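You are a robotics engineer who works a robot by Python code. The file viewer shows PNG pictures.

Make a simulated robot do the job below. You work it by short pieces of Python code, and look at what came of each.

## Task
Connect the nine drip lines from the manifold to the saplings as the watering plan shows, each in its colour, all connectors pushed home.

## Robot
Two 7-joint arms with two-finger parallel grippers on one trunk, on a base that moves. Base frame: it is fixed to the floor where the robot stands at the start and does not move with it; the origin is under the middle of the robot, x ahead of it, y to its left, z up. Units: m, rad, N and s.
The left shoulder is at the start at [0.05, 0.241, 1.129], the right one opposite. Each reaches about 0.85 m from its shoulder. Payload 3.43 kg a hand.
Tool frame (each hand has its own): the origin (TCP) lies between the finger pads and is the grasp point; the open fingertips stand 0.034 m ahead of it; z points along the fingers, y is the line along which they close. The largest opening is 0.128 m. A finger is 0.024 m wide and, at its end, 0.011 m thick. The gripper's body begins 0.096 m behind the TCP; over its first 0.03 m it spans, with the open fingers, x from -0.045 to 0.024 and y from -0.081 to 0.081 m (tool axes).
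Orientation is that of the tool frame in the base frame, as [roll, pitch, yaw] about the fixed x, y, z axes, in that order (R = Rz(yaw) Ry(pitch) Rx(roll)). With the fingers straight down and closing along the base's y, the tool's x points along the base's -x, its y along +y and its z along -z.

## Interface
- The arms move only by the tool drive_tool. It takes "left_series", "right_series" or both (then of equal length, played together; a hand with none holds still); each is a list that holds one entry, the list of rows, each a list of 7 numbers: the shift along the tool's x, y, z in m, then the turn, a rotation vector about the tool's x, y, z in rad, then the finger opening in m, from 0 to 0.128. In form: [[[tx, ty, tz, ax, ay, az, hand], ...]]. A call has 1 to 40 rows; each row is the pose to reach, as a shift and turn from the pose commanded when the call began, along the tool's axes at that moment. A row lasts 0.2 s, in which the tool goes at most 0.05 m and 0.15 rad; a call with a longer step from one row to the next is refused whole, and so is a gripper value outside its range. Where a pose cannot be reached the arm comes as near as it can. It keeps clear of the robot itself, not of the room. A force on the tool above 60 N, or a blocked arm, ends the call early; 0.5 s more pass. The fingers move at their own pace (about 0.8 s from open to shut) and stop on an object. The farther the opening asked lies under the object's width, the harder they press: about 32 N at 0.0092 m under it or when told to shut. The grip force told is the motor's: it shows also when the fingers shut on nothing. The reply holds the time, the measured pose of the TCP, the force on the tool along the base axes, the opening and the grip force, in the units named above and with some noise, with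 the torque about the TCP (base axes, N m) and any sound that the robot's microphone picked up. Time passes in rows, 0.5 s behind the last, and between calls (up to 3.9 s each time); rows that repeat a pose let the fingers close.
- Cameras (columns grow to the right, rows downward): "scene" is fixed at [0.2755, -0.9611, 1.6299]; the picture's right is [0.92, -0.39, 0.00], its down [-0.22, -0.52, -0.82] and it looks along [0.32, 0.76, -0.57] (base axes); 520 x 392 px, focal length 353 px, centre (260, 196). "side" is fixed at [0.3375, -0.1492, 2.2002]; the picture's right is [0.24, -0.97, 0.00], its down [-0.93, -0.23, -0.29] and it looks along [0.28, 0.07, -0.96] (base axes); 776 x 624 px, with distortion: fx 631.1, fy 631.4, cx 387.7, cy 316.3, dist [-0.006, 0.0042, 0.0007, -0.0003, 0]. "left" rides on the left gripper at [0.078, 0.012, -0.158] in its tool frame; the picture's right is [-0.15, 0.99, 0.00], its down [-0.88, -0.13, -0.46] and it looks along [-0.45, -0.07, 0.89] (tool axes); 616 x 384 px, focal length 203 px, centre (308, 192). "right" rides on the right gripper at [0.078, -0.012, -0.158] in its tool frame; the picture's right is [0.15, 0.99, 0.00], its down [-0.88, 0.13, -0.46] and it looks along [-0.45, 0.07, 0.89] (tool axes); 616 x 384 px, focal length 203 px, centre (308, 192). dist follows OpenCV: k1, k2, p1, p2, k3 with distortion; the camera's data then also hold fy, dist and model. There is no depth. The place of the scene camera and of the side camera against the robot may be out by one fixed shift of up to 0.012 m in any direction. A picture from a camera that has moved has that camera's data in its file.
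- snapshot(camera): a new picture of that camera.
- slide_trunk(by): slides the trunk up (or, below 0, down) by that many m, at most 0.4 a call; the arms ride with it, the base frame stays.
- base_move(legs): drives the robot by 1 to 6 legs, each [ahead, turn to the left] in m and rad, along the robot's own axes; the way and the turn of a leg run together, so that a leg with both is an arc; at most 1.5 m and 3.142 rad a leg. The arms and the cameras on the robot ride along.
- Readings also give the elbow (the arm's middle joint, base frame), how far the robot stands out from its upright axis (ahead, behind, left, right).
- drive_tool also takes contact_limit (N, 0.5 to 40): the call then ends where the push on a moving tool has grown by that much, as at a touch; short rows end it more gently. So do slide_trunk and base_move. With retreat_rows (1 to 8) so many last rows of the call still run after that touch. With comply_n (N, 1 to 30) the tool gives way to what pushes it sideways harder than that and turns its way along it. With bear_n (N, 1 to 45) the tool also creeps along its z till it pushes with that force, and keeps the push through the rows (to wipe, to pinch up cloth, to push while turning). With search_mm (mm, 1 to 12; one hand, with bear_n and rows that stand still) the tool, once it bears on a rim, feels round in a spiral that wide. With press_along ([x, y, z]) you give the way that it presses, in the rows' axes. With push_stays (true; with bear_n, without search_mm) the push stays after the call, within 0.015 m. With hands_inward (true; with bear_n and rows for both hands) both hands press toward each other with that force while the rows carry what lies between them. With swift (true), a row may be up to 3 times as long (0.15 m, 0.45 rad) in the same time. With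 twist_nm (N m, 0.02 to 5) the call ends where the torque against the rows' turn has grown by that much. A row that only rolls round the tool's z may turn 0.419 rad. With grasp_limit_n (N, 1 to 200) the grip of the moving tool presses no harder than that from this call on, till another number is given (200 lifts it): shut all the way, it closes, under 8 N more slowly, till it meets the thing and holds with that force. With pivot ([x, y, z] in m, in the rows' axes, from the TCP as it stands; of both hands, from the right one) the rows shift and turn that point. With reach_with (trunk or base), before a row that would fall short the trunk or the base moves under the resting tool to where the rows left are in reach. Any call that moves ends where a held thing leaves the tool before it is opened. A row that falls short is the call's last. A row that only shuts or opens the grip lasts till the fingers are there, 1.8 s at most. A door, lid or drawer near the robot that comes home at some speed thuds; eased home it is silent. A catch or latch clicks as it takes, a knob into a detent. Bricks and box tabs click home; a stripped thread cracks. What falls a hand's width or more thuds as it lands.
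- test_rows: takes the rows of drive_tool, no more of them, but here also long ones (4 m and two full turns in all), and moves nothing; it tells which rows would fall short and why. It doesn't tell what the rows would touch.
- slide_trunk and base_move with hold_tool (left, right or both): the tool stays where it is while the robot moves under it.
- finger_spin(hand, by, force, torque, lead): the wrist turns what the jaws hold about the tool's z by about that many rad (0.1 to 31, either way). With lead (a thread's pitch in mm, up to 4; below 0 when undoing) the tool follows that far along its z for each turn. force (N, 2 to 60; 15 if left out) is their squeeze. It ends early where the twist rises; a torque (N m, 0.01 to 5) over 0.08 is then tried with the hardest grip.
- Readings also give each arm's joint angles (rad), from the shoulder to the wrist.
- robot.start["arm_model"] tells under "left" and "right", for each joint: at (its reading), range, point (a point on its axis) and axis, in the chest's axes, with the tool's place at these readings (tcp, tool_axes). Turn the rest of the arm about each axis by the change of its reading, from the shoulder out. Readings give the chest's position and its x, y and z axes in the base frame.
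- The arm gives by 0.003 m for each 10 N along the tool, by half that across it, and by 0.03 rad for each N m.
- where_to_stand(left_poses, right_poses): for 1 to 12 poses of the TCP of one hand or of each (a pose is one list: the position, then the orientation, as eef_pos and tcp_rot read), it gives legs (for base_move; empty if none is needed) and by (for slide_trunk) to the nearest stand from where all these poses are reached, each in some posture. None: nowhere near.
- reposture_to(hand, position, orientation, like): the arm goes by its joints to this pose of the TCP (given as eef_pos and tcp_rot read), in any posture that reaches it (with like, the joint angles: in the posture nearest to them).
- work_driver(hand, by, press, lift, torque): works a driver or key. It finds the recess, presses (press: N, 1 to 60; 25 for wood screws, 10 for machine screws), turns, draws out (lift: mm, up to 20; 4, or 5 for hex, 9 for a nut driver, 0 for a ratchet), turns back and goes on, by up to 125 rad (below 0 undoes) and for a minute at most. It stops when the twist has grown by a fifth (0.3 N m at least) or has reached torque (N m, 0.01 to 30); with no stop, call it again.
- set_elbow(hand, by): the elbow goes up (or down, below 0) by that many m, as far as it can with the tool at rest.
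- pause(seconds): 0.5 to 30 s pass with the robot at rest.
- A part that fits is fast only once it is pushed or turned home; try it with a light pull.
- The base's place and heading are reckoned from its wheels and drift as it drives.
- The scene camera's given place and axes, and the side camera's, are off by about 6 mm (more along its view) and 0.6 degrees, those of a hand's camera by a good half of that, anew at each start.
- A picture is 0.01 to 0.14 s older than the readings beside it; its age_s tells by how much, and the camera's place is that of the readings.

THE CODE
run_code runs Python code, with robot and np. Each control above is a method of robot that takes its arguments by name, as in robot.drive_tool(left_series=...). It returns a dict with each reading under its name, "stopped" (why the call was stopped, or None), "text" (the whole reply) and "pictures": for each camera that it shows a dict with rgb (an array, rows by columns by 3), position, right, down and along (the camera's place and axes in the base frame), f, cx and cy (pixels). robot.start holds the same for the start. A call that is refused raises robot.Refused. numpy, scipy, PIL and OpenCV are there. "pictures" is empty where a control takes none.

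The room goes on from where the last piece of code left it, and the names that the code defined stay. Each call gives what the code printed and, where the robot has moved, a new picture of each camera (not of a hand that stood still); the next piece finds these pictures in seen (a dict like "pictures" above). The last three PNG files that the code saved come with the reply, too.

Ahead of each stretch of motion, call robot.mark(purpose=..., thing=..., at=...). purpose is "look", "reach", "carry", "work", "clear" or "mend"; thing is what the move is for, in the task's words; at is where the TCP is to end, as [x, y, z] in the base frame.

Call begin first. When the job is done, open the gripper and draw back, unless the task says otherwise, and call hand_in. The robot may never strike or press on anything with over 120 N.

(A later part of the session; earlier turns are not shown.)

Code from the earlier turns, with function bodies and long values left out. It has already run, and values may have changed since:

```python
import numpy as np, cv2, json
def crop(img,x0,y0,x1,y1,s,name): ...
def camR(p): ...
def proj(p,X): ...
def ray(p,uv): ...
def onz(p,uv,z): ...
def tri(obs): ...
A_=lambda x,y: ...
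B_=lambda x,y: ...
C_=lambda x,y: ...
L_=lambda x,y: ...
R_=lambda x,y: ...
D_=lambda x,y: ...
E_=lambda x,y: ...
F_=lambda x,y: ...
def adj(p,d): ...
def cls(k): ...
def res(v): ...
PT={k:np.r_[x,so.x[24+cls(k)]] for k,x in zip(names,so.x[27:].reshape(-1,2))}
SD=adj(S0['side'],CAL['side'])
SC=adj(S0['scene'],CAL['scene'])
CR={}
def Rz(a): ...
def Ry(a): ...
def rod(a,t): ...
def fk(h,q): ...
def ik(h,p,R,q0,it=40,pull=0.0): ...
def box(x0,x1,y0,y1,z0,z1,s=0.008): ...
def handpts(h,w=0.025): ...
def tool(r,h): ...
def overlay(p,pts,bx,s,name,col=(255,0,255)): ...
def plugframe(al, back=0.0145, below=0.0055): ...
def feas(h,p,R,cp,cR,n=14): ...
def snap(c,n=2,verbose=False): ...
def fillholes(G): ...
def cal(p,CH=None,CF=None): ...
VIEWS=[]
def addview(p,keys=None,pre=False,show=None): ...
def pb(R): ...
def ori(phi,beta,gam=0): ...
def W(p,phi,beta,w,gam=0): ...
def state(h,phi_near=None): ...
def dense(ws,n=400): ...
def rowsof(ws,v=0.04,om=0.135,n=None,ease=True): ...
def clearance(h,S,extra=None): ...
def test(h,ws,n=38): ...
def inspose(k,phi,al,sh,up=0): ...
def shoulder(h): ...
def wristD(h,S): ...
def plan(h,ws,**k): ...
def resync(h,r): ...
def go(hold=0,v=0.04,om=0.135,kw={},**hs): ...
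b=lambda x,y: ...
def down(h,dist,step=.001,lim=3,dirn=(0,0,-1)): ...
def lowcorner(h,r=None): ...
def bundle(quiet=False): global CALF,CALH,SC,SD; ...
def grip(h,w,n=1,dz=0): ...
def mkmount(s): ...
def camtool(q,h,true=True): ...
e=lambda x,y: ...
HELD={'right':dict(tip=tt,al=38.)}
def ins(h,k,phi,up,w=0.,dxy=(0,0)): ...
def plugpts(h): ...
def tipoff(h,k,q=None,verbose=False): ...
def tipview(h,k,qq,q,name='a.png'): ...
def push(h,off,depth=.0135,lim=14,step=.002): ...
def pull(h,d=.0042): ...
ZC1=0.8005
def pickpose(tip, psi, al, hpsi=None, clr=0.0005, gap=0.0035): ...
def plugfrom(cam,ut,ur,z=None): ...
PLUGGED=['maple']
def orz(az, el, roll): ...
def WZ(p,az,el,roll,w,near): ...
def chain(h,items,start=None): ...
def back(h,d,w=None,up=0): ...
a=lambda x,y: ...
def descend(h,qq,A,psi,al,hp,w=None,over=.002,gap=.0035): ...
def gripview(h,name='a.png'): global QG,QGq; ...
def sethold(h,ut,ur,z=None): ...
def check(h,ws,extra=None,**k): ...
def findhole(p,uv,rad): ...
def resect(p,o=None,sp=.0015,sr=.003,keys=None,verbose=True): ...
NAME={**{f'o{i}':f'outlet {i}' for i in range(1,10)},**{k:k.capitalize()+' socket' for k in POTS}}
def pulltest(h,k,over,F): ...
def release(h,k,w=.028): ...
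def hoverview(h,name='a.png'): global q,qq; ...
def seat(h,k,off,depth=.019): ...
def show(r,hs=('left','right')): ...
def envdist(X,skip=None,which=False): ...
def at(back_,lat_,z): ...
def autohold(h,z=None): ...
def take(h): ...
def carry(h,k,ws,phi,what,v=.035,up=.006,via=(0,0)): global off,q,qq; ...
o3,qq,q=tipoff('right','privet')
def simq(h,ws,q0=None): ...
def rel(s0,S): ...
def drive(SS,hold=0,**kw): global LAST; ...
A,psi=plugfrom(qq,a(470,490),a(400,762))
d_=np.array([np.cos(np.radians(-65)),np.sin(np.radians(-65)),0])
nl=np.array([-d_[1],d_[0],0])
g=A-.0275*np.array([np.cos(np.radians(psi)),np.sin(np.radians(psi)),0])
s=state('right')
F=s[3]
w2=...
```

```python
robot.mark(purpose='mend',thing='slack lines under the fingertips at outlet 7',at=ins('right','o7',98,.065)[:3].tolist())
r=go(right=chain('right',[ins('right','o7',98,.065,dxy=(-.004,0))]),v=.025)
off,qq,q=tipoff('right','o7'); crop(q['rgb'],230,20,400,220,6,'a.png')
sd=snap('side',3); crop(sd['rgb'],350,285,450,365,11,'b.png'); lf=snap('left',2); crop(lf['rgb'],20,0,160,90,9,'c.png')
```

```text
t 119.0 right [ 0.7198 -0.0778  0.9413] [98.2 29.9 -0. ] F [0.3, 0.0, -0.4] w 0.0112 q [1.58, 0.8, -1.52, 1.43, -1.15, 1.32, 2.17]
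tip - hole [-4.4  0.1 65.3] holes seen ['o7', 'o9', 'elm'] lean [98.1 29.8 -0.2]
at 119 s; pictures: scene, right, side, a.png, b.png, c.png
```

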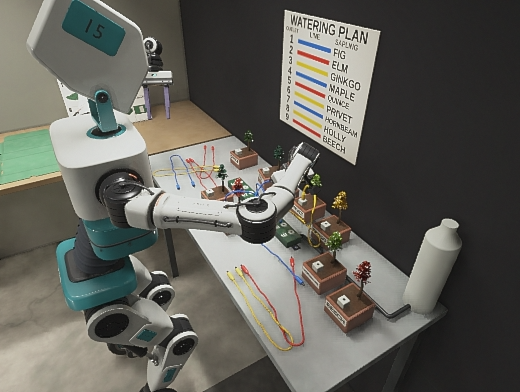

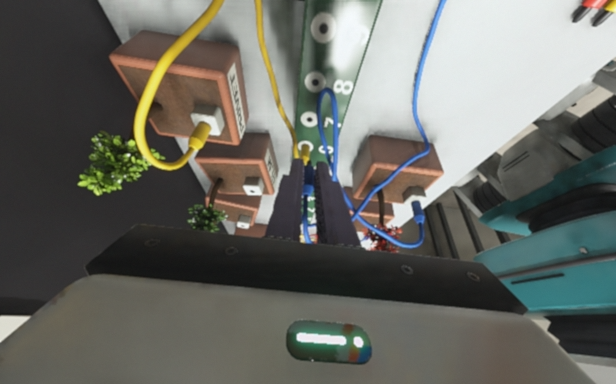

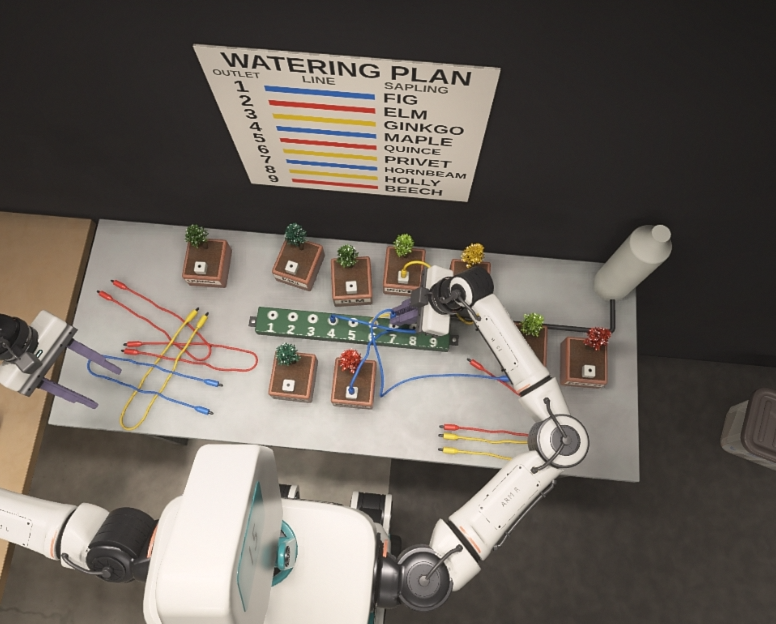

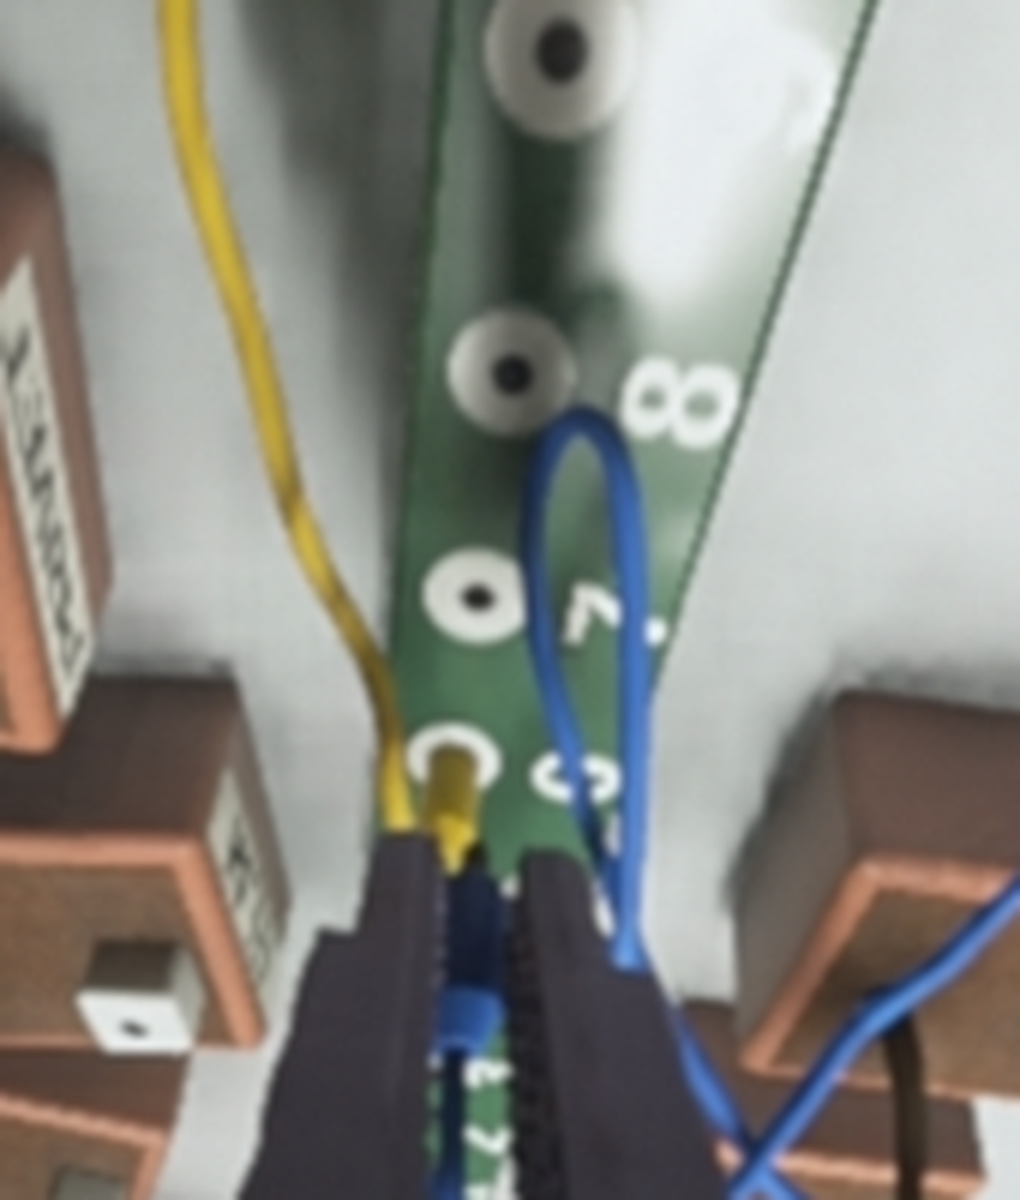

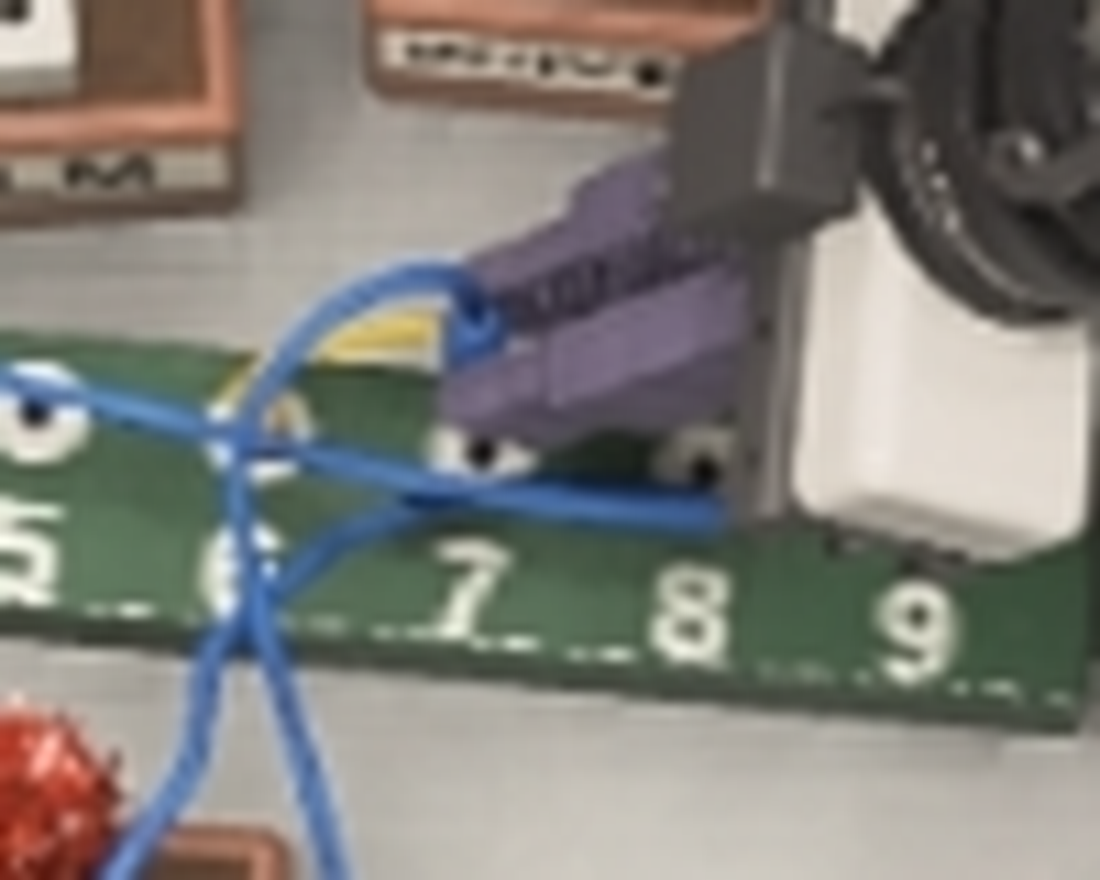

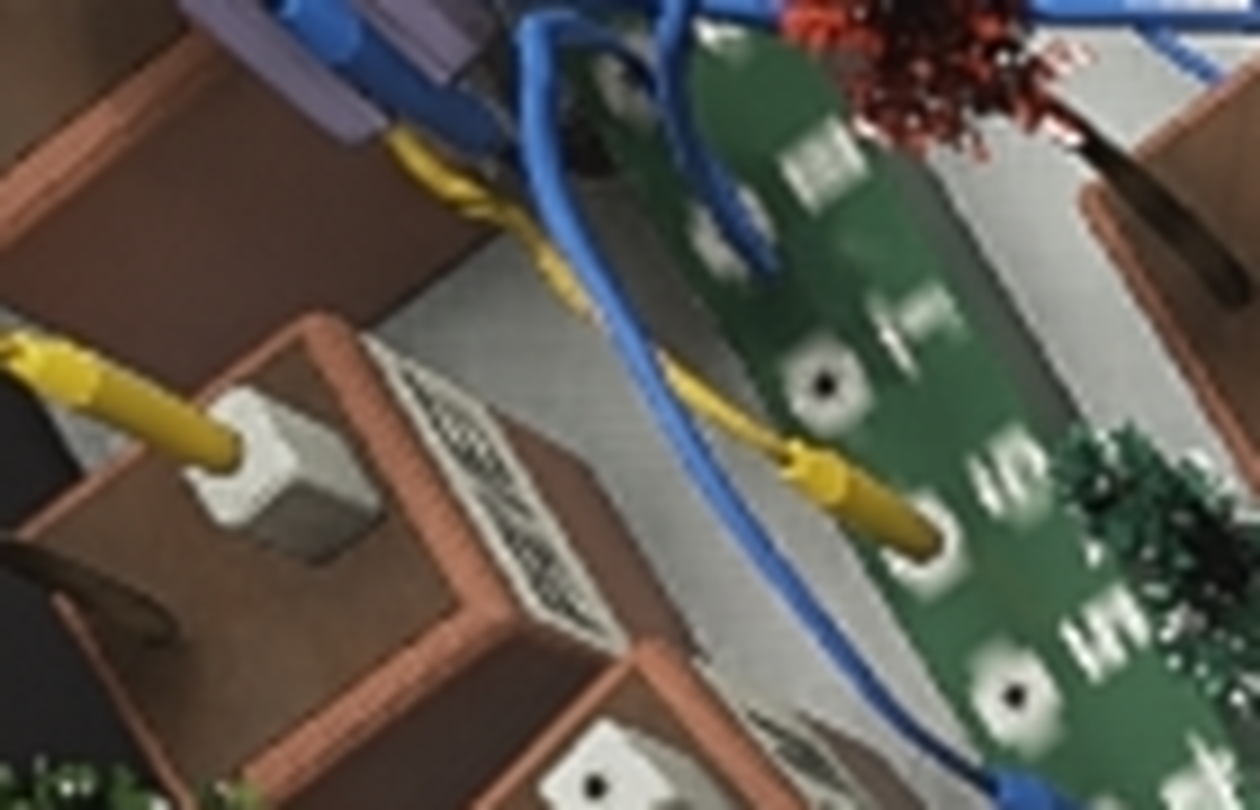

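```python
MU=np.array([np.sin(.148),-np.cos(.148),0]); MV=np.array([np.cos(.148),np.sin(.148),0])
def polytri(c1,pts1,c2,poly2,ref):
    poly2=np.array(poly2,float); t=np.linspace(0,len(poly2)-1,200); D=np.c_[np.interp(t,range(len(poly2)),poly2[:,0]),np.interp(t,range(len(poly2)),poly2[:,1])]
    R2=np.array([ray(c2,u) for u in D])
    for u in pts1:
        r1=ray(c1,u); n=np.cross(r1,R2); d=abs(n@(c2['position']-c1['position']))/np.linalg.norm(n,axis=1); i=d.argmin()
        X,_=tri([(c1,np.array(u)),(c2,D[i])]); e=X-ref; print('  along(-y)',round(e@MU*1000),'back(+x)',round(e@MV*1000),'up',round(e[2]*1000),'miss',round(d[i]*1000,1))
ha=lambda x,y:(230+x/6,20+y/6); sb=lambda x,y:(350+x/11,285+y/11)
print('yellow'); polytri(qq,[ha(*u) for u in[(290,500),(330,590),(370,660),(390,740),(400,820)]],SD,[sb(*u) for u in[(225,400),(270,365),(330,345),(440,328),(600,290),(760,270)]],PT['o7'])
print('lower'); polytri(qq,[ha(*u) for u in[(540,470),(535,580),(560,720),(600,860)]],SD,[sb(*u) for u in[(270,595),(350,535),(430,503),(560,505),(725,520)]],PT['o7'])
print('upper'); polytri(qq,[ha(*u) for u in[(625,480),(635,620),(628,800),(628,950)]],SD,[sb(*u) for u in[(0,378),(240,440),(480,492),(725,520),(820,530)]],PT['o7'])
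H=handpts('right',.0112)['fing']; x=ins('right','o7',98,0); X=H@ori(*x[3:6]).T+x[:3]-PT['o7']
for z0 in(.01,.02,.03,.04,.06,.08): m=(X[:,2]>z0)&(X[:,2]<z0+.01); print(z0,(X[m]@MU).min().round(3),(X[m]@MU).max().round(3),abs(X[m]@MV).max().round(3))
```

```text
yellow
  along(-y) 22 back(+x) 36 up 8 miss 2.1
  along(-y) 11 back(+x) 28 up 19 miss 0.0
  along(-y) -48 back(+x) 23 up -33 miss 0.1
  along(-y) -46 back(+x) 15 up -4 miss 0.0
  along(-y) -8 back(+x) 9 up 56 miss 0.0
lower
  along(-y) 26 back(+x) -8 up -5 miss 0.1
  along(-y) 7 back(+x) -11 up 1 miss 0.0
  along(-y) -27 back(+x) -22 up 2 miss 0.0
  along(-y) -8 back(+x) -28 up 58 miss 0.0
upper
  along(-y) 51 back(+x) -19 up 34 miss 0.0
  along(-y) 39 back(+x) -23 up 51 miss 0.2
  along(-y) 17 back(+x) -27 up 67 miss 0.1
  along(-y) -1 back(+x) -32 up 84 miss 0.2
0.01 -0.0 0.017 0.017
0.02 -0.007 0.024 0.017
0.03 -0.001 0.032 0.024
0.04 0.003 0.036 0.024
0.06 0.012 0.048 0.025
0.08 0.024 0.06 0.025
at 119 s; pictures: none, as the robot has not moved
```

```python
def man(h,k,phi,al_,bk,up): 
    d=(MU*al_+MV*bk)/1000; return ins(h,k,phi,up/1000,dxy=d[:2])
ws=chain('right',[man('right','o7',98,*v) for v in[(30,3,60),(48,10,35),(45,10,10),(22,9,5),(2,6,4),(0,-2,3.5)]])
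robot.mark(purpose='carry',thing='blue drip line to outlet 7',at=ins('right','o7',98,-.01)[:3].tolist())
if check('right',ws):
    r=go(right=ws,v=.012)
    off,qq,q=tipoff('right','o7'); tipview('right','o7',qq,q)
```

```text
right rows 6 wristD (np.float64(0.49), np.float64(0.508)) clear (0.0144, 'manifold', 5) | every row is in reach
t 122.3 right [ 0.7208 -0.079   0.879 ] [98.1 30.  -0.1] F [-0.9, -1.0, -0.1] w 0.0112 q [1.48, 0.79, -1.56, 1.41, -1.18, 1.21, 2.1]
tip - hole [-2.1 -0.7  2.7] holes seen ['o8', 'o9', 'elm'] lean [98.2 29.9 -0.1]
at 122 s; pictures: scene, right, side, a.png
```

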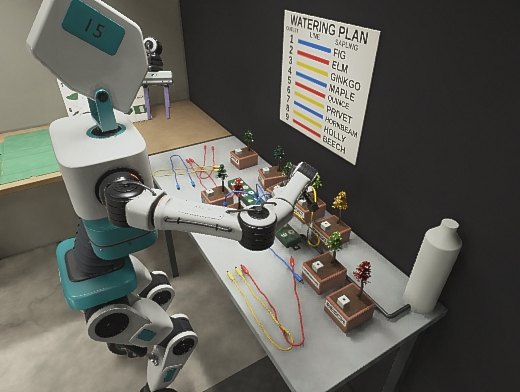

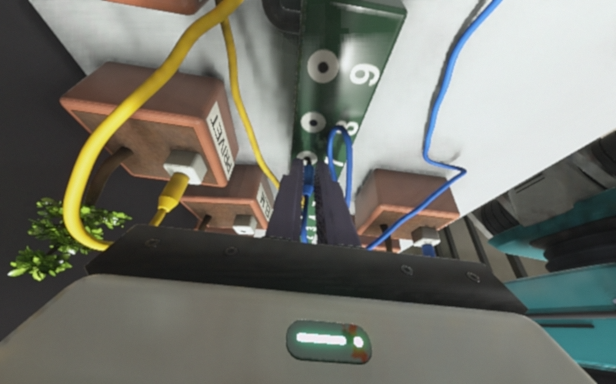

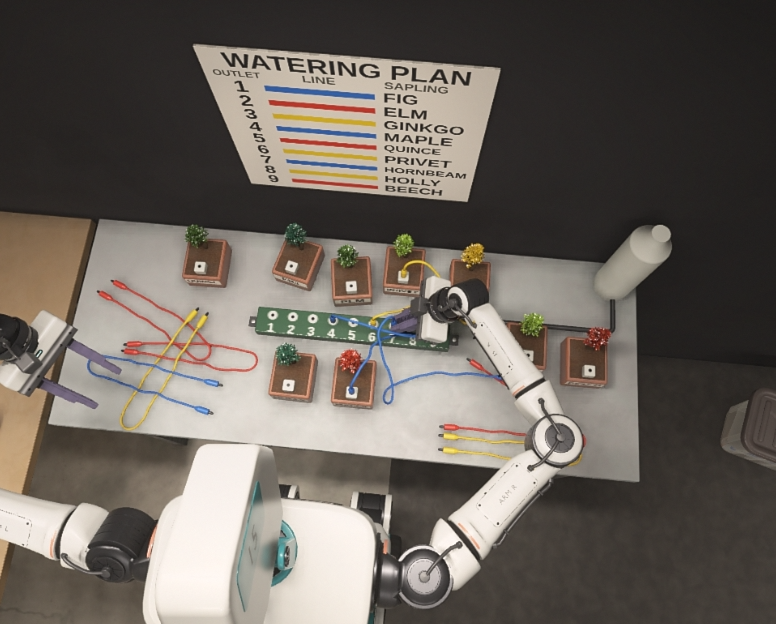

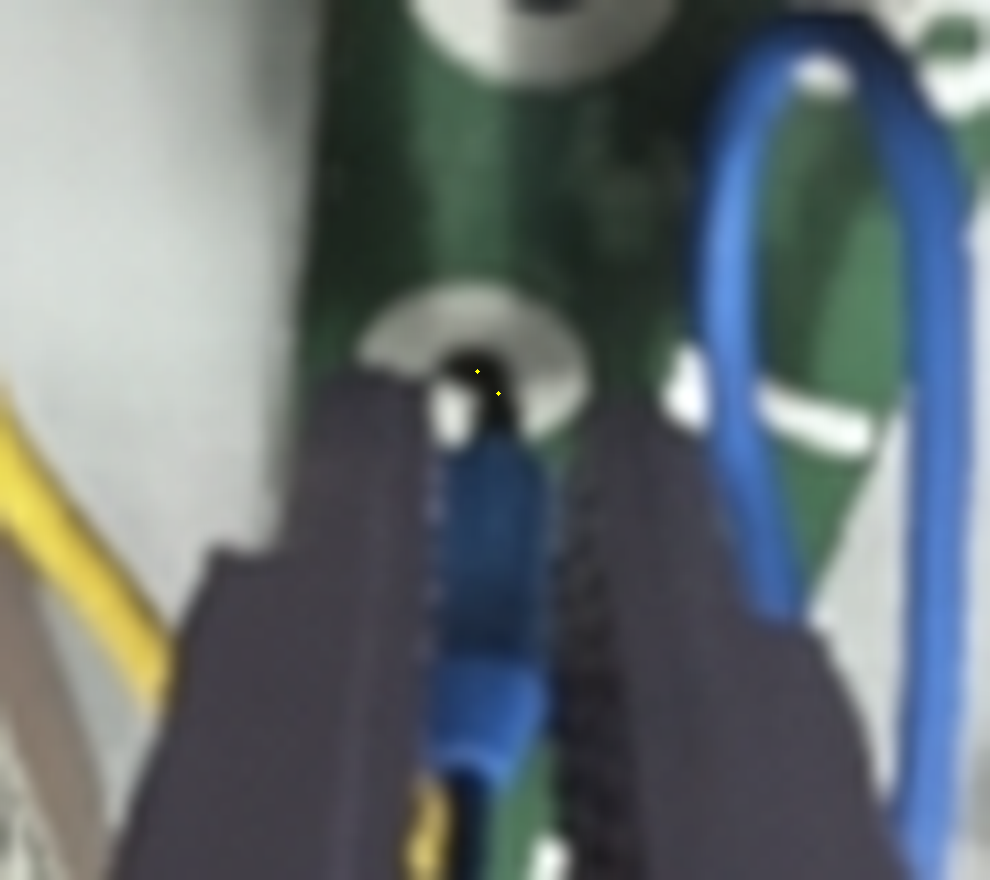

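```python
def seat(h,k,off,depth=.019):
    robot.mark(purpose='work',thing='connector into '+NAME[k],at=(state(h)[:3]-off-[0,0,.01]).tolist())
    r=push(h,off,depth=depth,lim=16); heard=r.get('heard'); o2,qq,q=tipoff(h,k)
    if o2[2]>-.0088 or (heard is None and o2[2]>-.0098): tipview(h,k,qq,q); print('NOT HOME'); return False
    F=max(r[h+'_contact_force'][2],0); over=0 if r['stopped'] else depth+o2[2]
    r=pull(h,max(over,F*.0004)+.0012); o3,qq,q=tipoff(h,k)
    if r[h+'_mean force'][2]>-1.5 and o3[2]<-.0088: r=pull(h,.0015); o3,qq,q=tipoff(h,k)
    ok=r[h+'_mean force'][2]<-1.2 and o3[2]<-.0088; print('heard',heard,'holds',ok)
    if ok: PLUGGED.append(k)
    else: tipview(h,k,qq,q)
    return ok
seat('right','o7',off)
sc=snap('scene',3); crop(sc['rgb'],250,230,350,310,11,'b.png')
```

```text
t 124.9 right [ 0.7235 -0.0786  0.8661] [98.2 30.2 -0.7] F [1.1, -3.2, 11.4] w 0.0112 q [1.45, 0.78, -1.56, 1.4, -1.19, 1.18, 2.08]
   {'heard': 'snap'}
tip - hole [  0.2  -0.1 -11.2] holes seen ['o9'] lean [98.3 30.2 -0.7]
t 125.8 right [ 0.7235 -0.0783  0.8662] [98.2 29.8 -0.5] F [3.4, -0.28, -1.28] w 0.0112 q [1.45, 0.78, -1.57, 1.4, -1.2, 1.18, 2.09]
tip - hole [  0.3  -0.5 -10.8] holes seen ['o9'] lean [98.1 29.7 -0.4]
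t 126.8 right [ 0.7237 -0.0782  0.8665] [98.1 29.6 -0.3] F [2.1, -0.99, -5.52] w 0.0112 q [1.45, 0.78, -1.57, 1.4, -1.2, 1.19, 2.09]
tip - hole [  0.3  -0.6 -10.6] holes seen ['o9'] lean [98.2 29.5 -0.3]
heard snap holds True
at 127 s; pictures: scene, right, side, b.png
```

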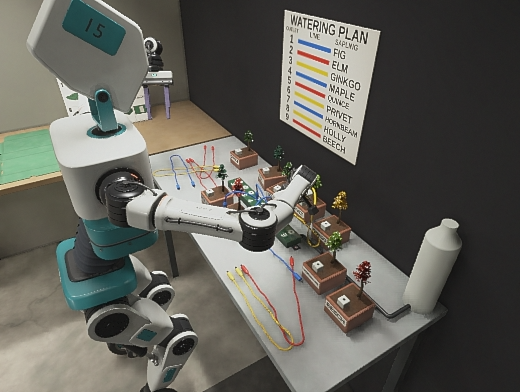

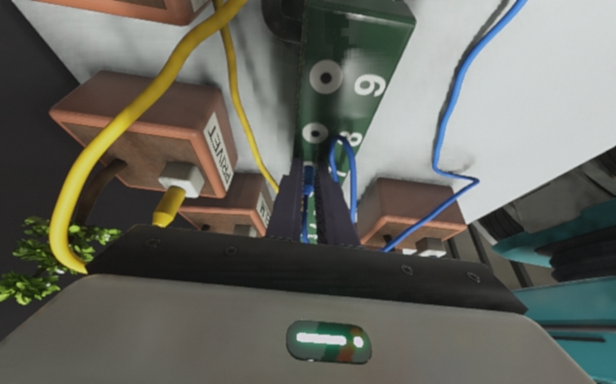

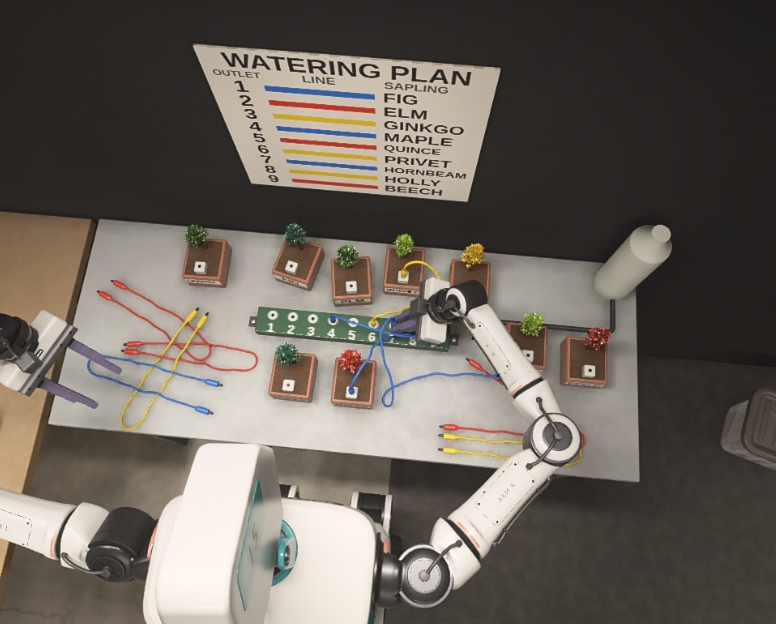

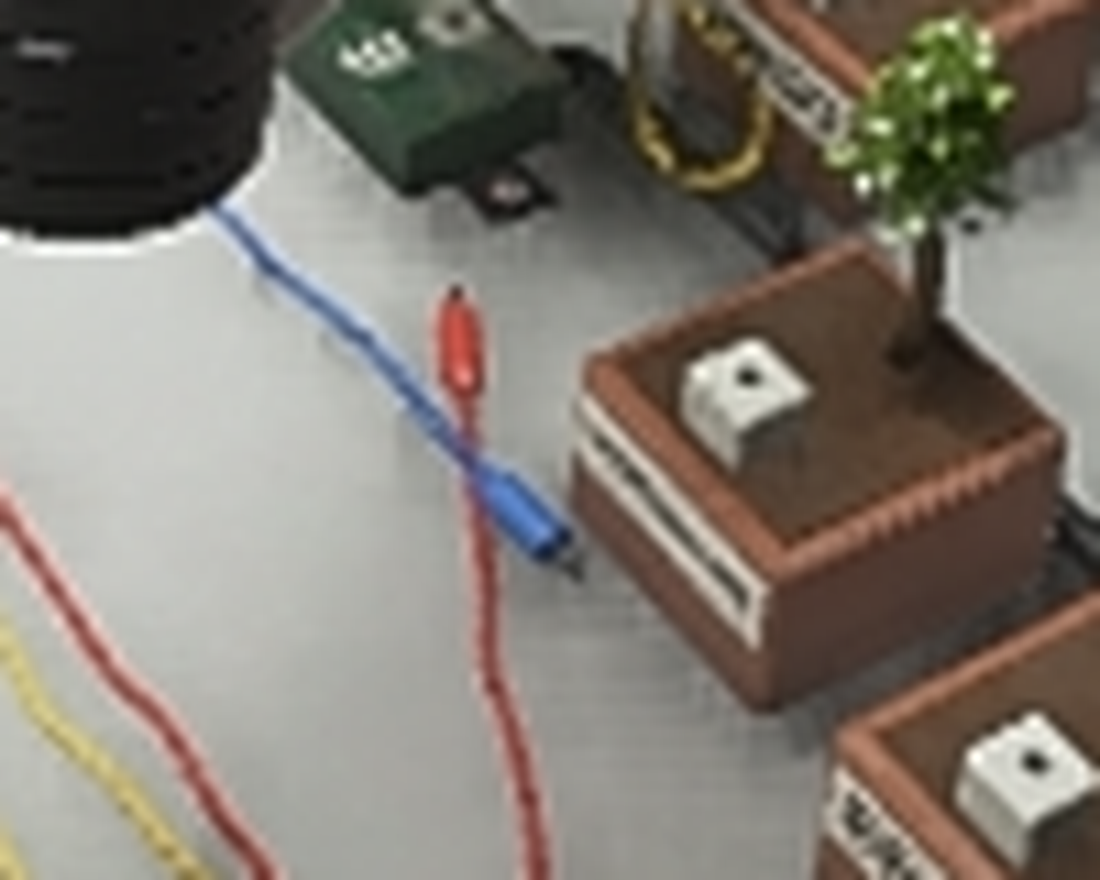

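```python
A,psi=plugfrom(SC,(250+582/11,230+580/11),(250+478/11,230+472/11))
for al in(30,38):
  for hp in(psi,psi+10,psi+20):
    p,R,sh,dd=pickpose(A,psi,al,hp); w=W(p,hp-180,al-90,.024); print(al,round(hp),p,clearance('right',[w]))
AL=36; HP=psi+8; p,R,sh,dd=pickpose(A,psi,AL,HP); SKIP='o7'
w1=chain('right',[back('right',.035,.022,.008),W([.715,-.14,.99],98,22,.024),W([.675,-.25,1.0],100,-15,.024),W(p+[-.01,-.005,.10],HP-180,-45,.024),W(p+[-.004,0,.04],HP-180,AL-90,.024)])
if check('right',w1):
    release('right','o7',.022)
    robot.mark(purpose='reach',thing='other end of the blue line in outlet 7',at=p.tolist())
    r=go(right=w1); SKIP=None
    hoverview('right')
```

```text
plug [ 0.6768 -0.3469  0.8076] -78.3 len 0.0453
30 -78 [ 0.6668 -0.299   0.8284] (-0.0118, 'p_hornbeam', 0)
30 -68 [ 0.6632 -0.3001  0.8284] (-0.0085, 'p_hornbeam', 0)
30 -58 [ 0.6599 -0.3018  0.8284] (-0.0058, 'p_hornbeam', 0)
38 -78 [ 0.6671 -0.3002  0.8314] (-0.0118, 'p_hornbeam', 0)
38 -68 [ 0.6637 -0.3012  0.8314] (-0.0085, 'p_hornbeam', 0)
38 -58 [ 0.6606 -0.3028  0.8314] (-0.0058, 'p_hornbeam', 0)
right rows 16 wristD (np.float64(0.357), np.float64(0.493)) clear (-0.0036, 'p_hornbeam', 15) | every row is in reach
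released 0.0224 [-0.9, -0.2, 0.4] None
t 132.1 right [ 0.6584 -0.3002  0.8713] [110.  -54.4   0.2] F [-3.1, 0.1, 4.2] w 0.0233 q [1.75, 0.7, -2.2, 1.95, -2.09, 1.88, 2.64]
holes ['hornbeam', 'beech']
at 132 s; pictures: scene, right, side, a.png
```

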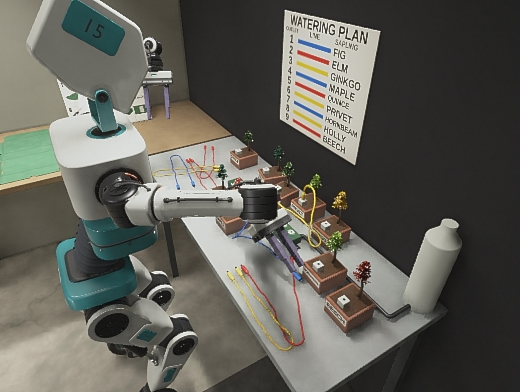

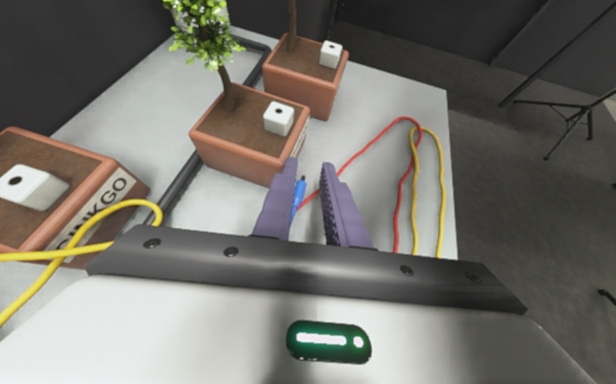

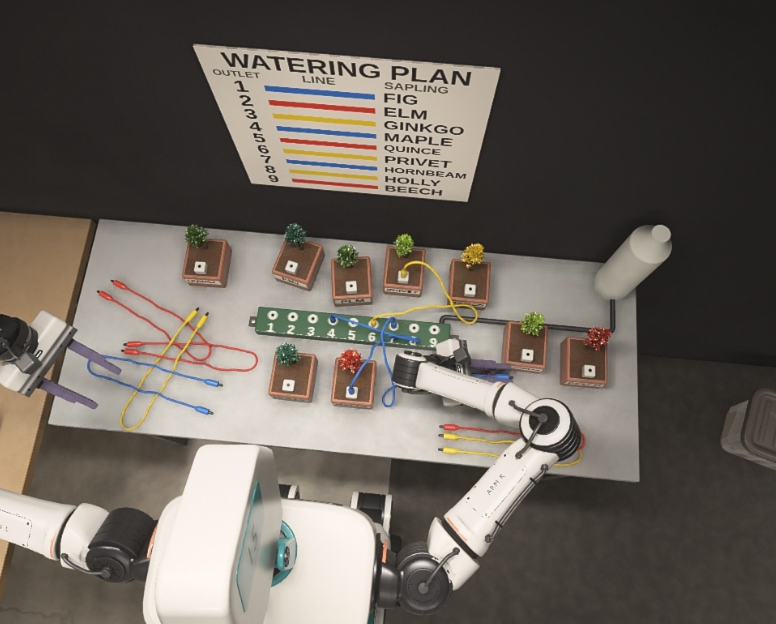

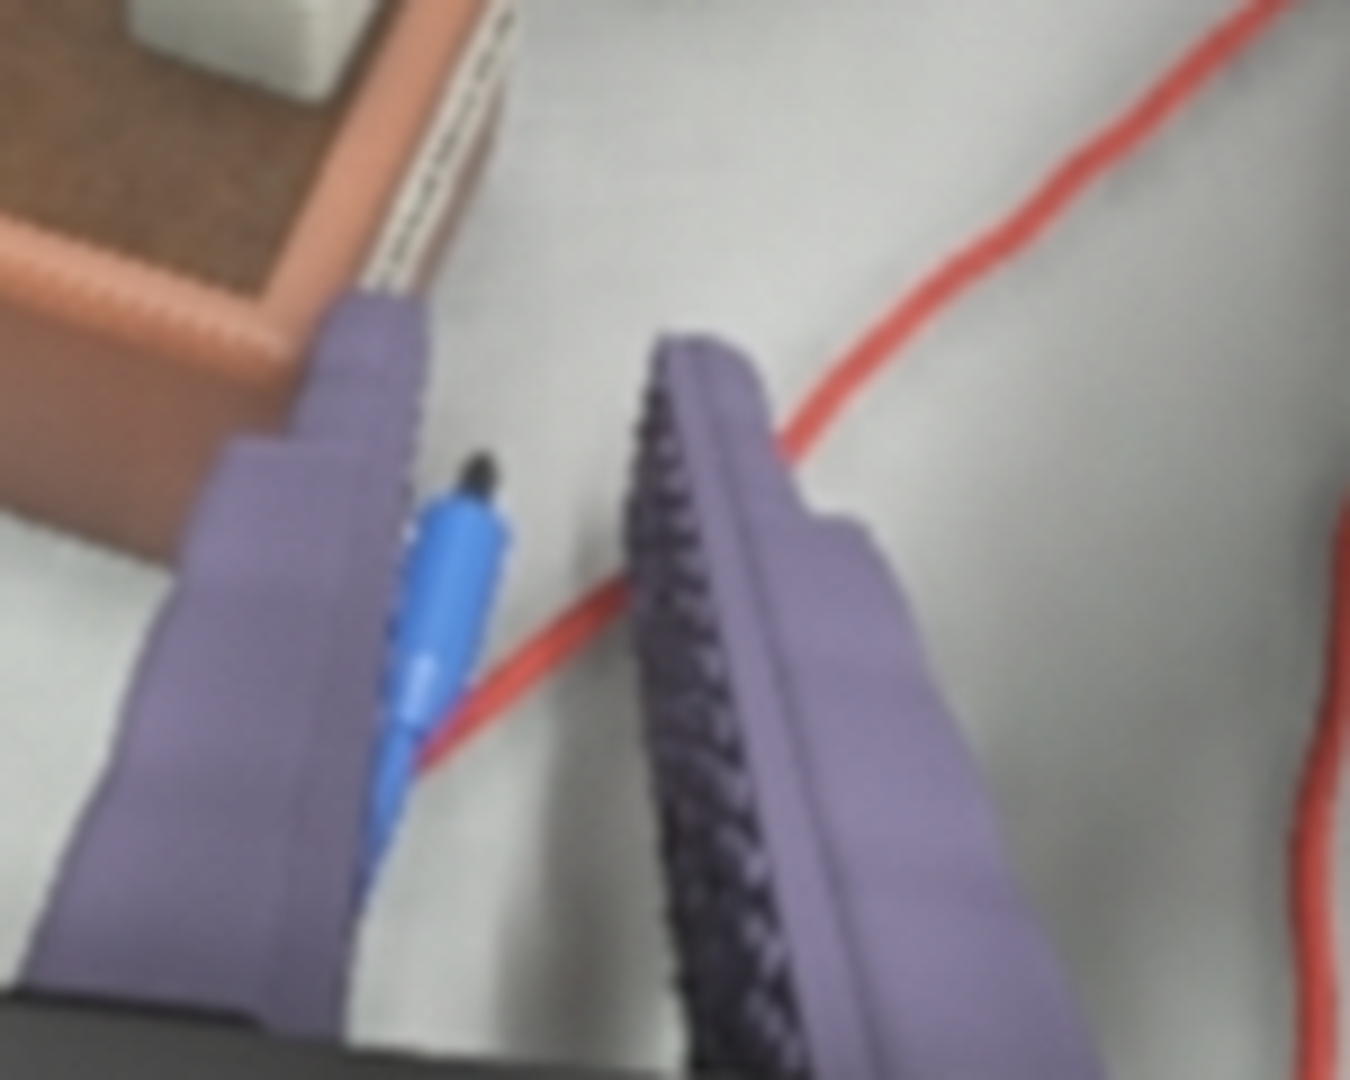

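```python
def check(h,ws,extra=None,minc=.002,**k):
    S=plan(h,ws,**k); c=clearance(h,S[1:] if len(S)>1 else S,extra)
    T=S if len(S)<=40 else S[np.round(np.linspace(0,len(S)-1,40)).astype(int)]
    t=robot.test_rows(**{h+'_series':[rel(state(h),T)]})['text']
    print(h,'rows',len(S),'wristD',[float(x) for x in wristD(h,S)],'clear',c,'|',t); return t.startswith('every row') and c[0]>=minc
def carry(h,k,ws,phi,what,v=.035,up=.006,via=(0,0),vh=.045):
    ws=chain(h,list(ws)+[ins(h,k,phi,vh,dxy=via),ins(h,k,phi,up)])
    if check(h,ws+chain(h,[ins(h,k,phi,-.018)],ws[-1]),minc=-1) and check(h,ws,extra=plugpts(h)):
        robot.mark(purpose='carry',thing=what+' to '+NAME[k],at=ins(h,k,phi,-.01)[:3].tolist())
        global off,qq,q
        r=go(**{h:ws},v=v); off,qq,q=tipoff(h,k); tipview(h,k,qq,q); return True
A,psi=plugfrom(qq,a(483,452),a(405,730))
d_=np.array([np.cos(np.radians(psi)),np.sin(np.radians(psi)),0])
Gc=A-d_*(.044+.045)      # on the line, 45 mm behind the plug
R=ori(psi+180,-54); C1=np.array([-.012,0,.034]); p=np.r_[Gc[:2]+d_[:2]*.002,ZC1]-R@C1; print(p)
s=state('right')
ws=chain('right',[W(s[:3]+[-.008,.012,.002],s[3],-54,.02),W(p+[0,0,.03],psi+180,-54,.016)])
robot.mark(purpose='mend',thing='blue plug lying against the Hornbeam pot',at=p.tolist())
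if check('right',ws):
    r=go(right=ws,v=.025); hoverview('right')
sd=snap('side',2); print({k:(np.round(findhole(sd,proj(SD,PT[k])[0],1.4)-proj(SD,PT[k])[0],2)) for k in('hornbeam','beech')})
```

```text
plug [ 0.6758 -0.348   0.8076] -78.0 len 0.0433
[ 0.6534 -0.2429  0.8302]
right rows 4 wristD [0.373, 0.418] clear (-0.0094, 'c_maple', 2) | every row is in reach
{'hornbeam': array([-0.18, -0.95]), 'beech': array([-0.01, -0.  ])}
at 132 s; pictures: scene, side
```

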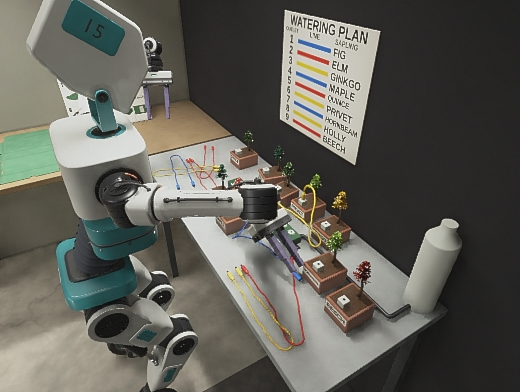

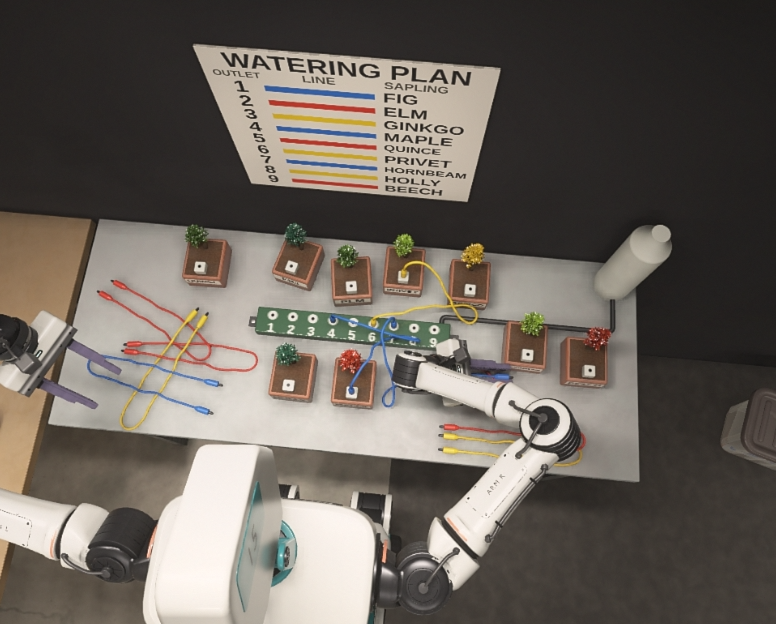

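```python
R=ori(psi+180,-35); p=np.r_[Gc[:2]-d_[:2]*.002,ZC1]-R@C1; print(p)
ws=chain('right',[W(s[:3]+[-.010,.012,.004],s[3],-50,.02),W(p+[0,0,.03],psi+180,-35,.016)])
if check('right',ws,minc=0):
    r=go(right=ws,v=.025); hoverview('right')
sd=snap('side',2); u=findhole(sd,proj(SD,PT['hornbeam'])[0],1.4); print(u-proj(SD,PT['hornbeam'])[0],onz(SD,u,PT['hornbeam'][2])-PT['hornbeam'])
```

```text
[ 0.6548 -0.2495  0.8352]
right rows 5 wristD [0.369, 0.396] clear (0.0188, 'p_hornbeam', 0) | every row is in reach
t 133.5 right [ 0.655  -0.2485  0.8659] [102.  -35.1  -0.2] F [0.2, 0.4, 0.3] w 0.0165 q [1.76, 0.74, -2.03, 1.87, -1.83, 1.75, 2.63]
holes ['ginkgo', 'hornbeam']
[-0.187  -0.9455] [0.002  0.0008 0.    ]
at 133 s; pictures: scene, right, side, a.png
```

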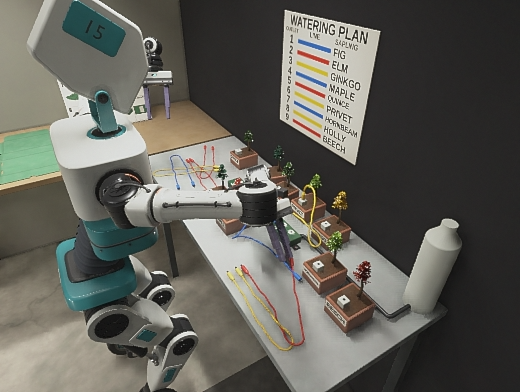

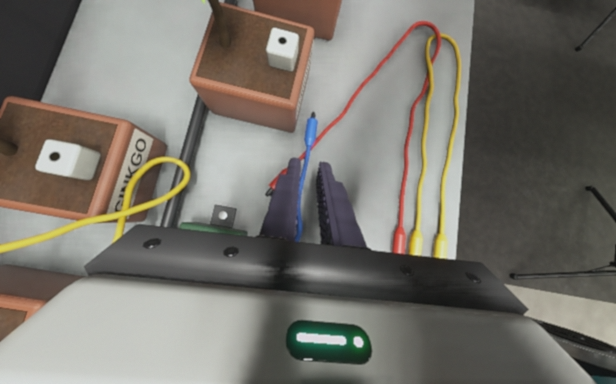

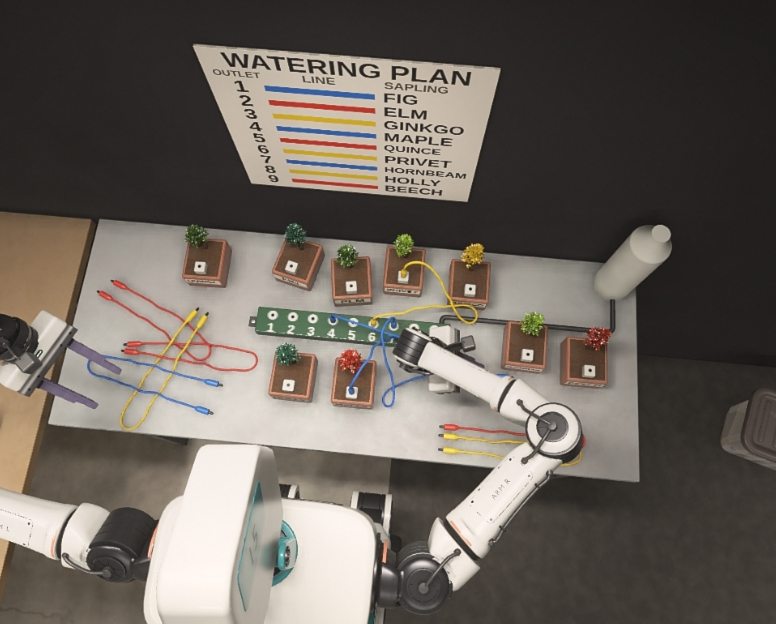

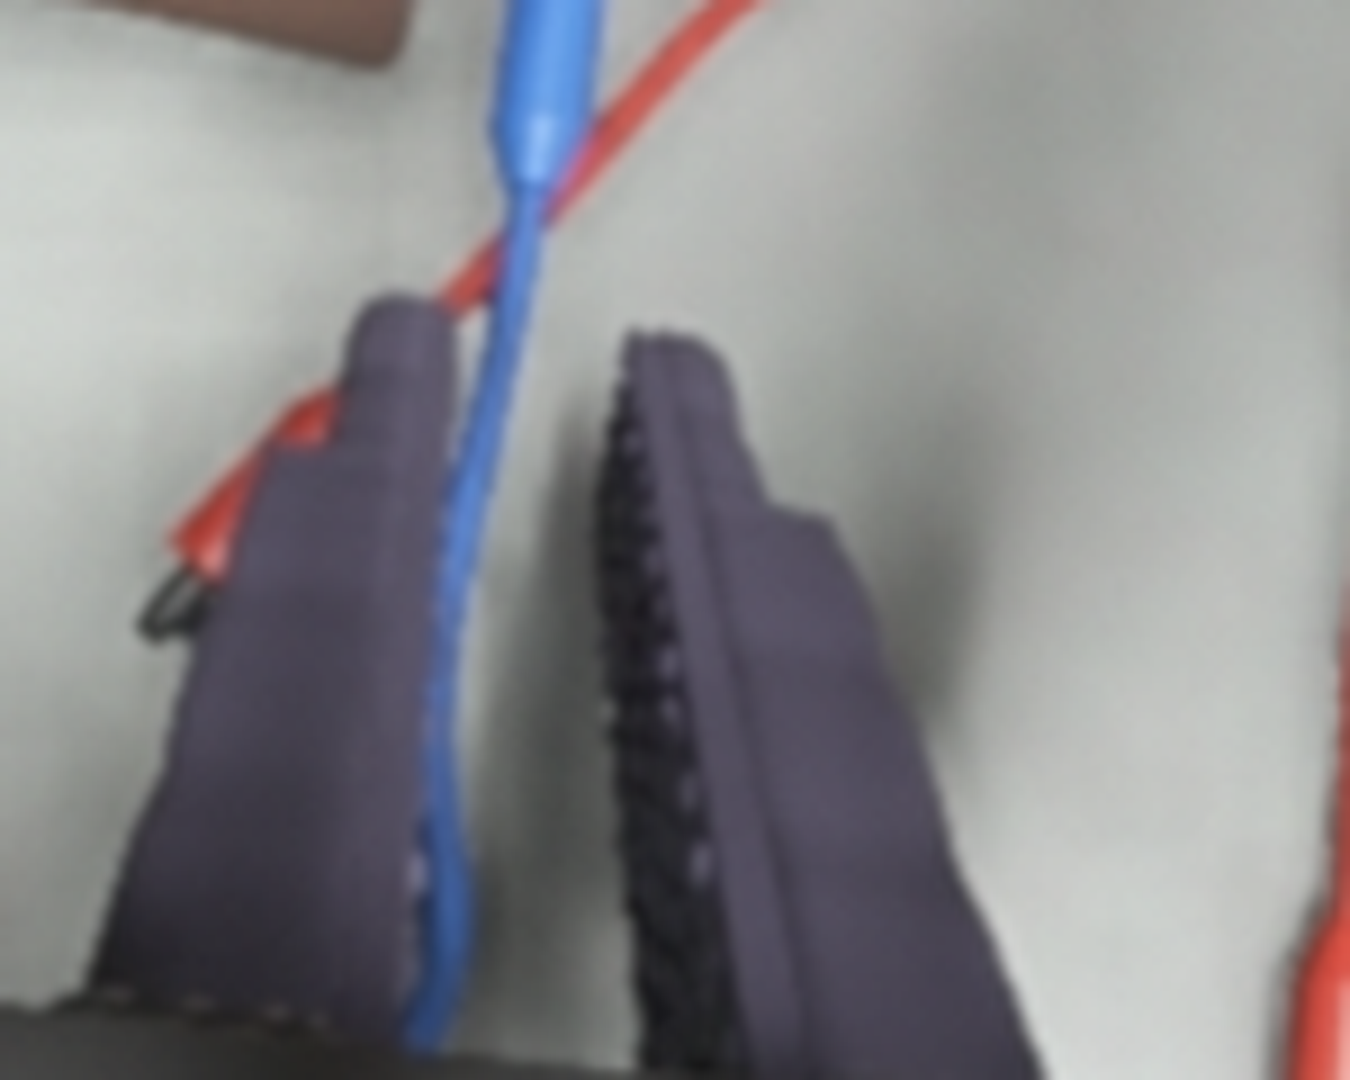

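```python
dh=onz(SD,u,PT['hornbeam'][2])-PT['hornbeam']; PT['hornbeam']=PT['hornbeam']+dh; CR['hornbeam']=CR['hornbeam']+dh
for V in VIEWS: V['o'].pop('hornbeam',None)
qq,_,_=resect(q,verbose=False); pt,Rt=camtool(qq,'right')
Gc=onz(qq,a(470,500),.807); print(Gc,onz(qq,a(300,405),.808),onz(qq,a(210,560),.808))
p=np.r_[Gc[:2]-d_[:2]*.002,ZC1+.0005]-Rt@C1; s=state('right'); t=s.copy(); t[:3]+=p-pt; t[6]=.015; print(p-pt)
S=np.array([s+(t-s)*np.array([min(1,2*f)]*2+[f]+[1]*4) for f in(.17,.34,.51,.68,.82,.92,.97,1.0,1.03)])
r=drive({'right':S},contact_limit=3); show(r,['right'])
if state('right')[2]<t[2]+.003:
    r=grip('right',.002)
    s=state('right'); sh_=np.array([-.048,.008,0])
    r=go(right=[s+np.r_[-.004,0,.018,0,0,0,0],s+np.r_[sh_*.8+[0,0,.02],0,0,0,0],s+np.r_[sh_+[0,0,.002],0,0,0,0]],v=.015)
    r=grip('right',.02); hoverview('right'); crop(q['rgb'],250,85,400,205,9,'a.png')
```

```text
[ 0.662  -0.2635  0.807 ] [ 0.6861 -0.2675  0.808 ] [ 0.6899 -0.2453  0.808 ]
[ 0.0053 -0.0028 -0.0299]
t 135.2 right [ 0.6591 -0.2521  0.8456] [102.2 -34.9   0.1] F [-0.6, 0.9, 0.7] w 0.0151 q [1.72, 0.73, -2.04, 1.83, -1.87, 1.72, 2.62]
  STOP stopped in row 6 (right hand): the force on the tool changed by as much as was asked; the
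at 135 s; pictures: scene, right, side
```

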